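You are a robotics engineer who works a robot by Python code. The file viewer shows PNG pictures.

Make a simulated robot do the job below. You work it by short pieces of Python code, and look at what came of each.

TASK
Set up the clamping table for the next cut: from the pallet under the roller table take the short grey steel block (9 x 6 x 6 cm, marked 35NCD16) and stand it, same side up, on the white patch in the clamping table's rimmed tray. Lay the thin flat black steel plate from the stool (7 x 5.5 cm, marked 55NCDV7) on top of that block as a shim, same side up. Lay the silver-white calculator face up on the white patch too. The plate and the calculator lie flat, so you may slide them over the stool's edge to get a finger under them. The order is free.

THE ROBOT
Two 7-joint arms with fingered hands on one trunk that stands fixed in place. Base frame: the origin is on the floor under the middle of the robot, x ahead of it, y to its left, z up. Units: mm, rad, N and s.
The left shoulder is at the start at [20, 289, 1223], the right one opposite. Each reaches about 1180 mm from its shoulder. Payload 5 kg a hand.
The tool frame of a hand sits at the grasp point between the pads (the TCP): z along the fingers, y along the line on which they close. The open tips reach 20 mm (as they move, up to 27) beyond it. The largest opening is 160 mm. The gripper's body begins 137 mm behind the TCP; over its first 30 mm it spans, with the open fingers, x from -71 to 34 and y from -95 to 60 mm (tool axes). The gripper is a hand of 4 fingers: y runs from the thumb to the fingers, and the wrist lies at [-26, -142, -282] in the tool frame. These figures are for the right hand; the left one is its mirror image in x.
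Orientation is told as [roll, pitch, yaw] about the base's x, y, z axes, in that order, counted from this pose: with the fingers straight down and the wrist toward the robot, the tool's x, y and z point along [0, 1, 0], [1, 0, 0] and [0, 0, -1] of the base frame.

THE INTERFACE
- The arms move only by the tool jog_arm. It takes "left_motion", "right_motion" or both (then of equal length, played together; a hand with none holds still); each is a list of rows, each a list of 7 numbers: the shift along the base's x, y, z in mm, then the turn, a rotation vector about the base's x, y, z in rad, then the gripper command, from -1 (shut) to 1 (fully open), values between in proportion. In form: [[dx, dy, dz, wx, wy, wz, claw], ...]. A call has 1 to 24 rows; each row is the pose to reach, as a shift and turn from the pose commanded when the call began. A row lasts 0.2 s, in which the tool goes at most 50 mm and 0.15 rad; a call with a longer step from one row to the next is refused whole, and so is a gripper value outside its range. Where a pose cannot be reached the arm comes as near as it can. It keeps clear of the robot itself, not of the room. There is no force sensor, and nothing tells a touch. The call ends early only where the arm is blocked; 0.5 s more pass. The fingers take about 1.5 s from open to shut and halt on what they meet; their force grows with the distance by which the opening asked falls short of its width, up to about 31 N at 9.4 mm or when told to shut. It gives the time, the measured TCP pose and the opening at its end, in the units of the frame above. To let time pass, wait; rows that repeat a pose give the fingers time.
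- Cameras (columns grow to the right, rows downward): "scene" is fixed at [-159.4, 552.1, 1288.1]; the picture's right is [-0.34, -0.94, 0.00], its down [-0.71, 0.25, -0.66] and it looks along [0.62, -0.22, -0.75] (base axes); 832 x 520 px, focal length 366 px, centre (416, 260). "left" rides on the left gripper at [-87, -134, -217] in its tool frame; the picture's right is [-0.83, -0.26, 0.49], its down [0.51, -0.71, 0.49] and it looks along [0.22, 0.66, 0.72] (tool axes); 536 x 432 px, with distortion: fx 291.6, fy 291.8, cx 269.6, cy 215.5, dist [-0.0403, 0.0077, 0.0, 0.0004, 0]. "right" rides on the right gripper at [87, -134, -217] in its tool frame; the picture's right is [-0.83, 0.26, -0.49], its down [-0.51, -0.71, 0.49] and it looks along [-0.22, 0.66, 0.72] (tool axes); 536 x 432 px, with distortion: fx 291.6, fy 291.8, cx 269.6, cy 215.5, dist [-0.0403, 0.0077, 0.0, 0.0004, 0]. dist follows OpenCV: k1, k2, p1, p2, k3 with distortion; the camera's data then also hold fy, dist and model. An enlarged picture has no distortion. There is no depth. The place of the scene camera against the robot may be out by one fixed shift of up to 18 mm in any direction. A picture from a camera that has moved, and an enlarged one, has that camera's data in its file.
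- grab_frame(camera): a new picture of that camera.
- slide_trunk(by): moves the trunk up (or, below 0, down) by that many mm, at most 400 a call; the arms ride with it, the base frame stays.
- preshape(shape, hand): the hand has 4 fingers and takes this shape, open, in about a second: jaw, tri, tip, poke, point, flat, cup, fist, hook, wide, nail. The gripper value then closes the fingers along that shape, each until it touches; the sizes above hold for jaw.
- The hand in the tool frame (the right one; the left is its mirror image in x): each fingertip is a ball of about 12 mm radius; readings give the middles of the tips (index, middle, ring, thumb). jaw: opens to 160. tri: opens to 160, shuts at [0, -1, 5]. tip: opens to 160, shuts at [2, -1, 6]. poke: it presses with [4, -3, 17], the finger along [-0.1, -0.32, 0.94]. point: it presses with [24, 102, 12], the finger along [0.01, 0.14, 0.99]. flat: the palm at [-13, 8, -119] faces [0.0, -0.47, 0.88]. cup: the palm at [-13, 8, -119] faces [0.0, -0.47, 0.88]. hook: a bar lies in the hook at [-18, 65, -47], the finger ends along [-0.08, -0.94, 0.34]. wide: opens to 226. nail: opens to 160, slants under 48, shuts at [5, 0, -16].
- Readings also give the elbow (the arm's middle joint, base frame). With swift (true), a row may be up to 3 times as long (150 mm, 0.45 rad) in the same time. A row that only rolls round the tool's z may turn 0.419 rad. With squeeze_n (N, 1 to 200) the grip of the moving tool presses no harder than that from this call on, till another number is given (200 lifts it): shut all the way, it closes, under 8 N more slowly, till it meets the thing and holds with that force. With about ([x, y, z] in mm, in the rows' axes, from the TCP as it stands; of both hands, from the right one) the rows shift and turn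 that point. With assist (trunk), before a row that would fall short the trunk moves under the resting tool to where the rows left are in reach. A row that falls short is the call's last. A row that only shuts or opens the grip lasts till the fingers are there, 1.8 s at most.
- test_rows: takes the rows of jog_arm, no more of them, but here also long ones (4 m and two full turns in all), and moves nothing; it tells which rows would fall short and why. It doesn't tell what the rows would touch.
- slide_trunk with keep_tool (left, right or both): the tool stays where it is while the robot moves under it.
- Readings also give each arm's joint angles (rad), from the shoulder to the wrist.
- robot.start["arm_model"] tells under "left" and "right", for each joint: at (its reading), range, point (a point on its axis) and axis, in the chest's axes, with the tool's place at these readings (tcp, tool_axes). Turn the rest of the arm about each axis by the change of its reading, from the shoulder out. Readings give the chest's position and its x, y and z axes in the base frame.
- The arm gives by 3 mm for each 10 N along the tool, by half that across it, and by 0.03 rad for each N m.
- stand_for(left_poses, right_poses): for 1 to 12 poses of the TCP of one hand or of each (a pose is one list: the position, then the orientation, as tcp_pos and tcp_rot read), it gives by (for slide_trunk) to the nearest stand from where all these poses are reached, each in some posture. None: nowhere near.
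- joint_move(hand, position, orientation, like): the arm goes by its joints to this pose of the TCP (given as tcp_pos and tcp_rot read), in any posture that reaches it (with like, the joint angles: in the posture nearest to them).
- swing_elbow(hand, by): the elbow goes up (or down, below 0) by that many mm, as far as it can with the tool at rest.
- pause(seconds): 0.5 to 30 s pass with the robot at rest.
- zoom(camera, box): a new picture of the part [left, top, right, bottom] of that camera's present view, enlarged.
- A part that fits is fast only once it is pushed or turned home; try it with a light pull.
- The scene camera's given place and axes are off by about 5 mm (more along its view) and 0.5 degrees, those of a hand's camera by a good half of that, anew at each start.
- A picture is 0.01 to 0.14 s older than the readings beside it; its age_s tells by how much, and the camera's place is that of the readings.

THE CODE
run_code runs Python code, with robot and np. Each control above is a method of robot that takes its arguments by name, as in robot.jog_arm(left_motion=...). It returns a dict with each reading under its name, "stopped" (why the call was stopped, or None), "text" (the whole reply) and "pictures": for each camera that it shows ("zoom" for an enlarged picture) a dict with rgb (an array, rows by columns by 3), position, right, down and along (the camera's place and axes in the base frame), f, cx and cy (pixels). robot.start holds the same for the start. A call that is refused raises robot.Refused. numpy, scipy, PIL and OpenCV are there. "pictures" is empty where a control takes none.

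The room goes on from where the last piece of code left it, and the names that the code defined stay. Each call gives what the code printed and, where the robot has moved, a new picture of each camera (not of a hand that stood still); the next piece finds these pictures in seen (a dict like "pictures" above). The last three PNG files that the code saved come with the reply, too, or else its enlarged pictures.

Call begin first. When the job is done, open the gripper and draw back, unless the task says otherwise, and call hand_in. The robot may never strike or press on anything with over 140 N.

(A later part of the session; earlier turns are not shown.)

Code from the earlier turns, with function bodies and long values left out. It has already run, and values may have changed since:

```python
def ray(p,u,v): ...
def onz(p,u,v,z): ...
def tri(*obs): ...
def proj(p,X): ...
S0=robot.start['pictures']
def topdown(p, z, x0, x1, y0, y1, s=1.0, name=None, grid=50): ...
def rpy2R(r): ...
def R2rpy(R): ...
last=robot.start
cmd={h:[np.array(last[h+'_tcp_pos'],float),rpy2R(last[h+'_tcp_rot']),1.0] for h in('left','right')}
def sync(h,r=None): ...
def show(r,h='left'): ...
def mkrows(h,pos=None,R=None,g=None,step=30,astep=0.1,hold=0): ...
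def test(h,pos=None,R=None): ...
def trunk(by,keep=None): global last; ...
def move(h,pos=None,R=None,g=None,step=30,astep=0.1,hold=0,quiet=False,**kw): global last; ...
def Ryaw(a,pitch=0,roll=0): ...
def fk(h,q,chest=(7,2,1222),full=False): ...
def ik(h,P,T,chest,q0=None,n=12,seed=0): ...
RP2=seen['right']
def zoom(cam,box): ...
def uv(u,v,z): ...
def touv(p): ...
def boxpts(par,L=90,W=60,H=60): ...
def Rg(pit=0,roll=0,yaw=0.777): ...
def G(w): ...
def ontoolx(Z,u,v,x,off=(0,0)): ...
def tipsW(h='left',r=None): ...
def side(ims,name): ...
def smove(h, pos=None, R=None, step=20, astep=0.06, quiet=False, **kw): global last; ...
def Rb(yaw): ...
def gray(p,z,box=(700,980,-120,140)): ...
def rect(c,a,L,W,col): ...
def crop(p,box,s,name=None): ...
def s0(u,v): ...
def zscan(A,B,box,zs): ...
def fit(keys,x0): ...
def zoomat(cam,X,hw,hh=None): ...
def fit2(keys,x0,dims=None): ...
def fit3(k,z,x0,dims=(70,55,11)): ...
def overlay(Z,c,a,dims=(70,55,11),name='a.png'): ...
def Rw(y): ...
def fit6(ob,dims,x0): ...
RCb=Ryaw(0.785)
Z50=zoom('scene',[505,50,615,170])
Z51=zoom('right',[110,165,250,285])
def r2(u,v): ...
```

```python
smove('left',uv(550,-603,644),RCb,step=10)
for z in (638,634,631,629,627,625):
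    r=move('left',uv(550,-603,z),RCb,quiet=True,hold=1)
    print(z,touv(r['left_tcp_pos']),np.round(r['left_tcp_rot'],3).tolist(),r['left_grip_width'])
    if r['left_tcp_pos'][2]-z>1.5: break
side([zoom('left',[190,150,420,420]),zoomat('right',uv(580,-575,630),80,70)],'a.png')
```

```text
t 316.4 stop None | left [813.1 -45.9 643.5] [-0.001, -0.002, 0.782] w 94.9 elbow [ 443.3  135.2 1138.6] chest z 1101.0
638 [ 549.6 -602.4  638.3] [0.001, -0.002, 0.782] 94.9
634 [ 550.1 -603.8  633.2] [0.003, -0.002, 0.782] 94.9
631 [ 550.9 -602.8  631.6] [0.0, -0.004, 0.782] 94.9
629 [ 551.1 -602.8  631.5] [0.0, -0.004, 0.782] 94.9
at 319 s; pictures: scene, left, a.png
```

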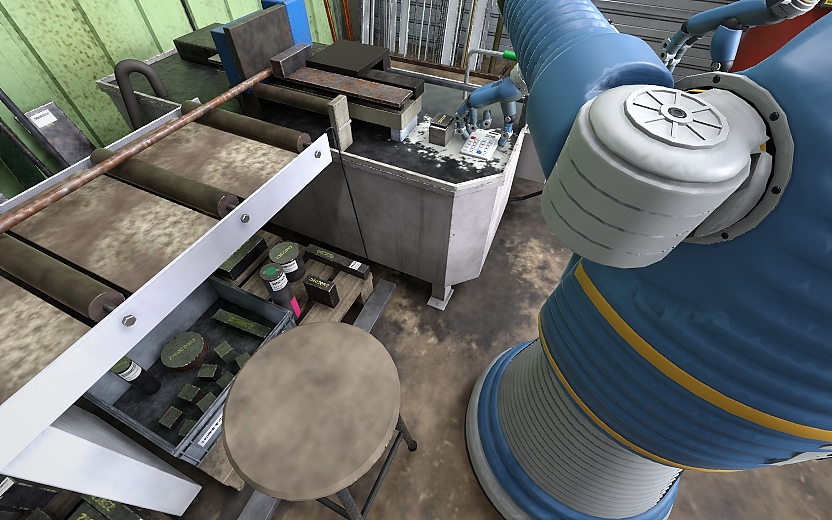

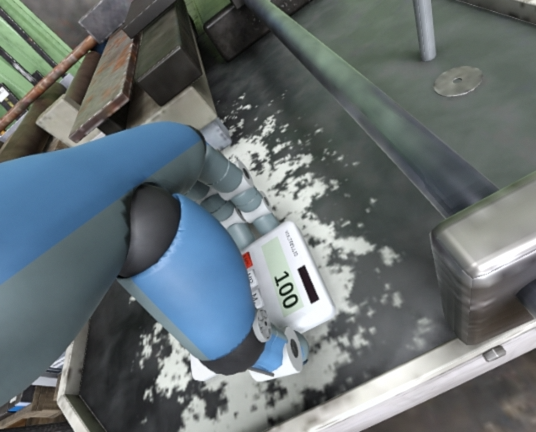

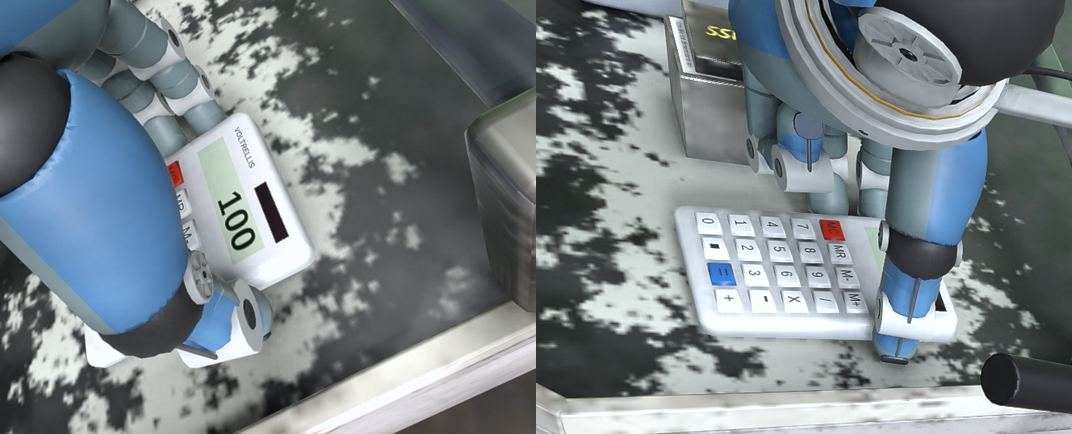

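```python
move('left',uv(550,-603,631.5),RCb,hold=0,quiet=True)
move('left',g=G(113),hold=3)
smove('left',uv(549,-603,680),RCb,step=10)
smove('left',uv(545,-590,770),RCb,step=18)
smove('left',[690,130,800],Ryaw(0.1),step=25,astep=0.1)
LPF=robot.grab_frame(camera='left')['pictures']['left']
topdown(LPF,609,600,1100,-200,300,1.6,'a.png')
side([zoomat('left',uv(600,-570,630),115),zoomat('right',uv(600,-570,630),80,70)],'b.png')
```

```text
t 320.9 stop None | left [814.6 -44.9 631.2] [0.0, -0.009, 0.783] w 112.5 elbow [ 440.6  134.  1126.1] chest z 1100.3
t 323.1 stop None | left [814.5 -46.9 679.3] [0.001, -0.004, 0.782] w 112.4 elbow [ 437.5  146.7 1160. ] chest z 1100.3
t 325.4 stop None | left [802.4 -40.1 770. ] [0.001, -0.004, 0.782] w 112.4 elbow [ 431.8  167.6 1234.2] chest z 1100.3
t 328.4 stop None | left [688.4 129.5 800.6] [-0.002, -0.002, 0.1] w 112.4 elbow [ 365.2  393.8 1367.1] chest z 1100.1
at 328 s; pictures: scene, left, a.png, b.png
```

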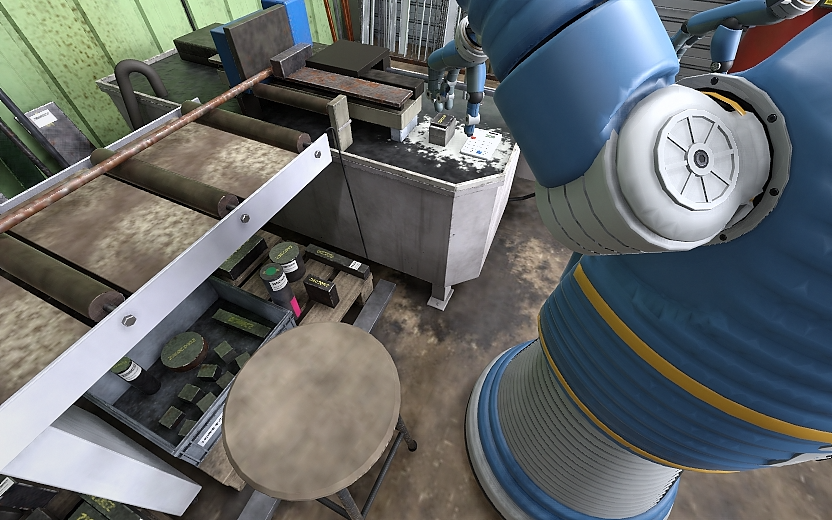

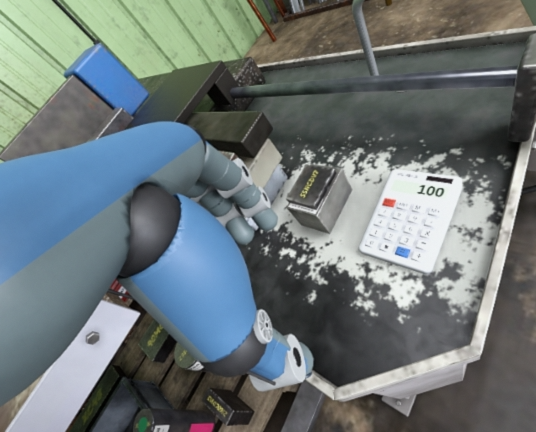

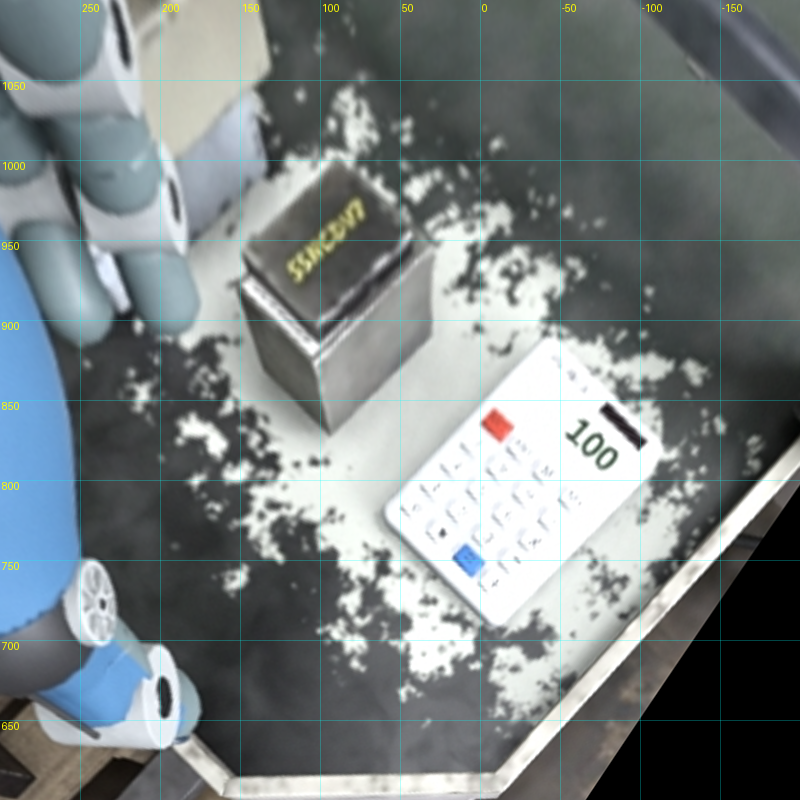

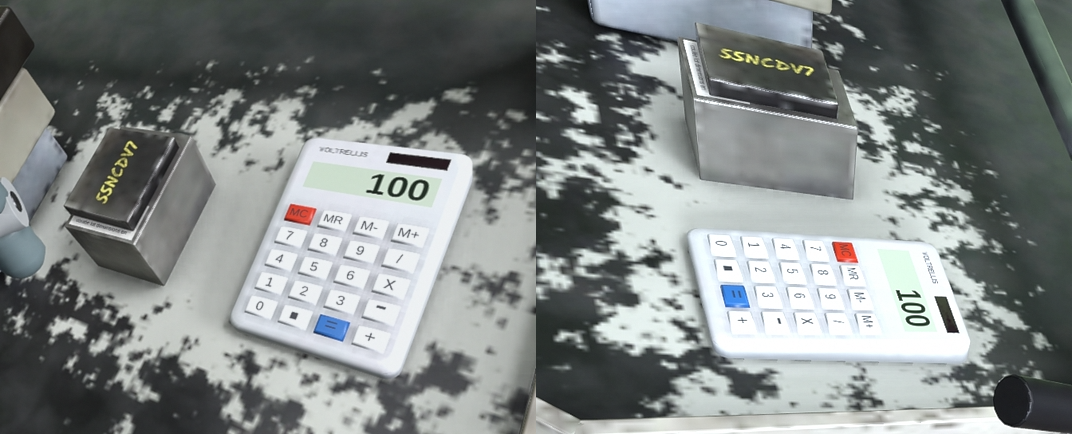

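```python
smove('left',[560,330,830],Ryaw(0.0),step=30)
trunk(120)
move('left',[540,420,900],g=1.0,step=25,hold=3)
robot.pause(seconds=2)
SF=robot.grab_frame(camera='scene')['pictures']['scene']
side([np.asarray(crop(S0['scene'],(60,60,600,520),2)),np.asarray(crop(SF,(60,60,600,520),2))],'a.png')
side([zoomat('right',uv(600,-570,630),70,60),zoomat('left',uv(600,-570,630),70,60)],'b.png')
```

```text
t 332.3 stop None | left [559.4 330.4 827.3] [-0.002, -0.001, -0.002] w 112.4 elbow [ 198.5  591.6 1380.9] chest z 1101.2
t 334.3 stop None | left [559.1 331.6 947. ] [-0.001, 0.001, -0.002] w 112.4 elbow [ 199.9  592.6 1498.4] chest z 1223.2
t 334.3 stop None | right [ 492.2 -387.7  999.6] [-0.002, 0.001, -0.003] w 159.6 elbow [ 122.8 -433.3 1636.8] chest z 1223.2
t 335.9 stop None | left [537.8 418.9 901.6] [-0.004, -0.003, -0.002] w 151.0 elbow [ 150.1  654.5 1451.3] chest z 1223.0
at 342 s; pictures: scene, right, left, b.png
```

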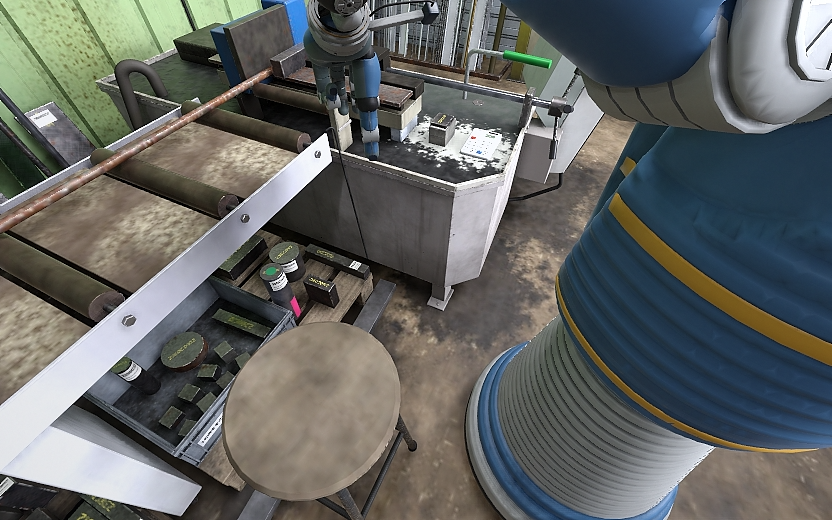

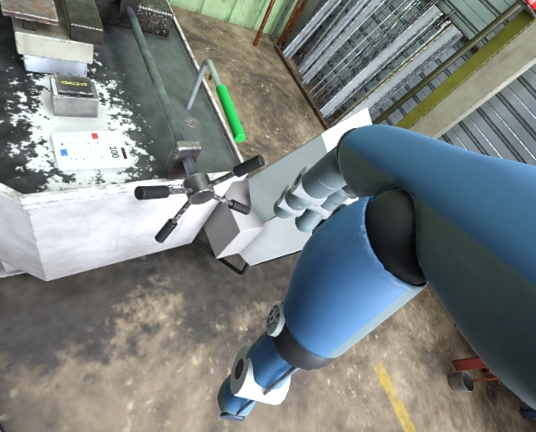

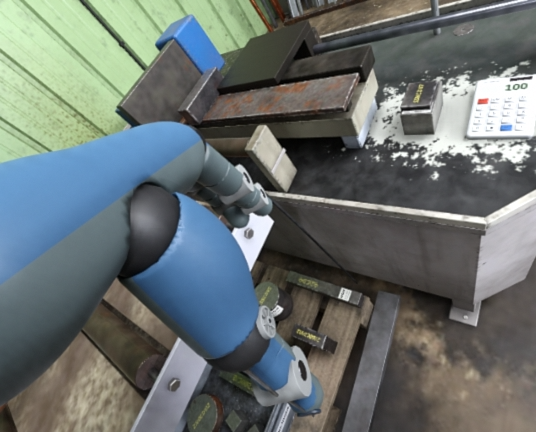

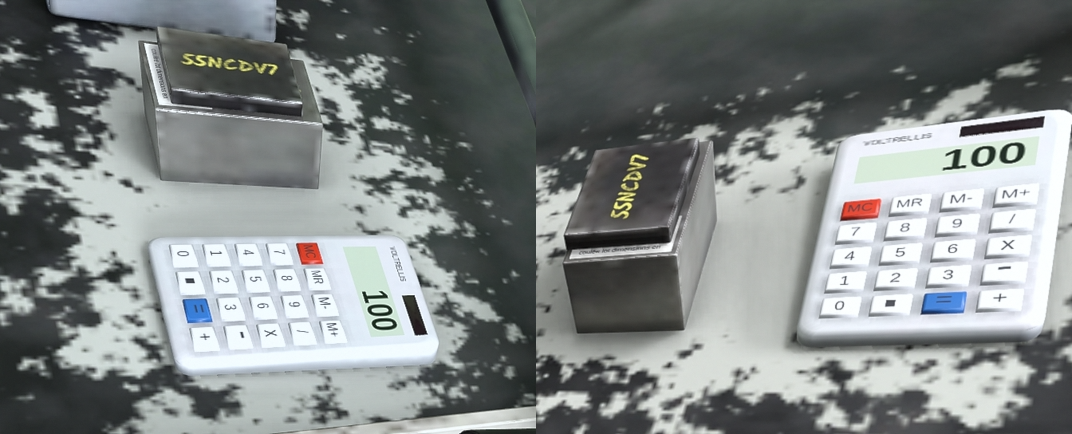

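View /workdir/runs/start0/a.png

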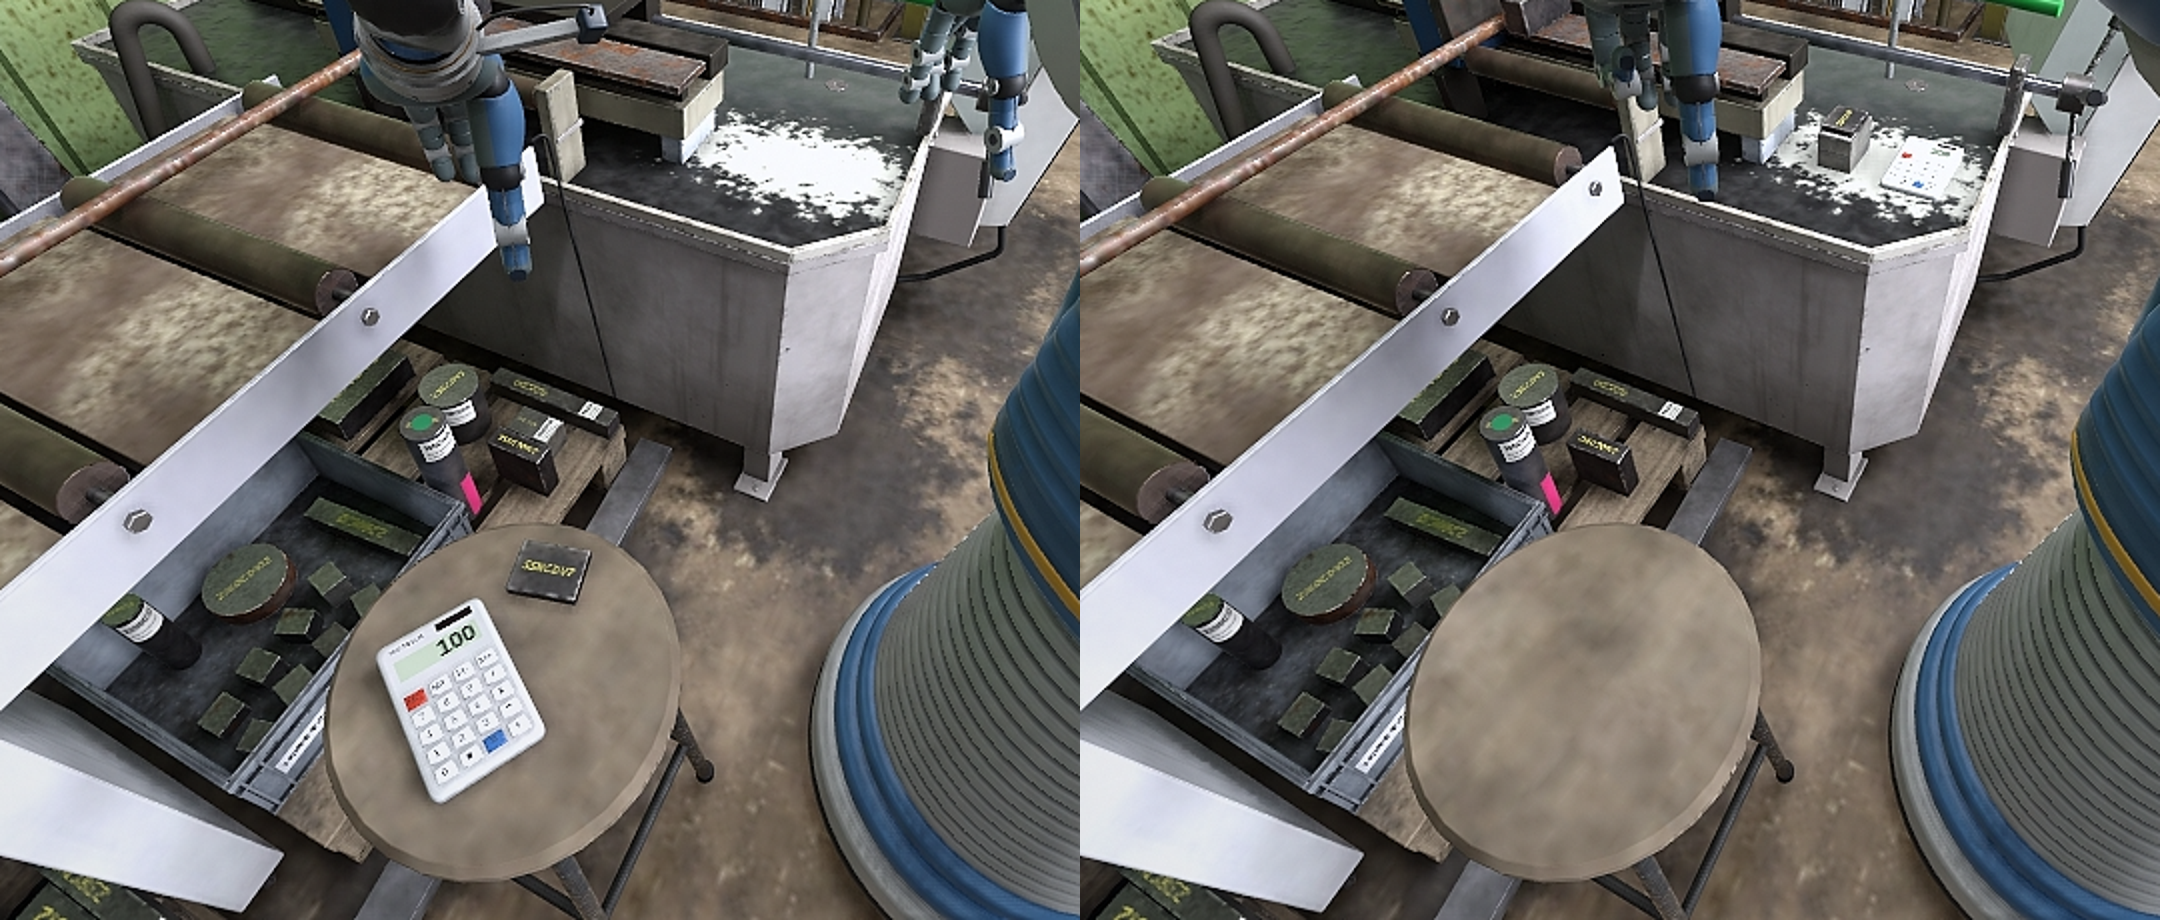

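Request:
hand_in()

```text
Handed in.
```

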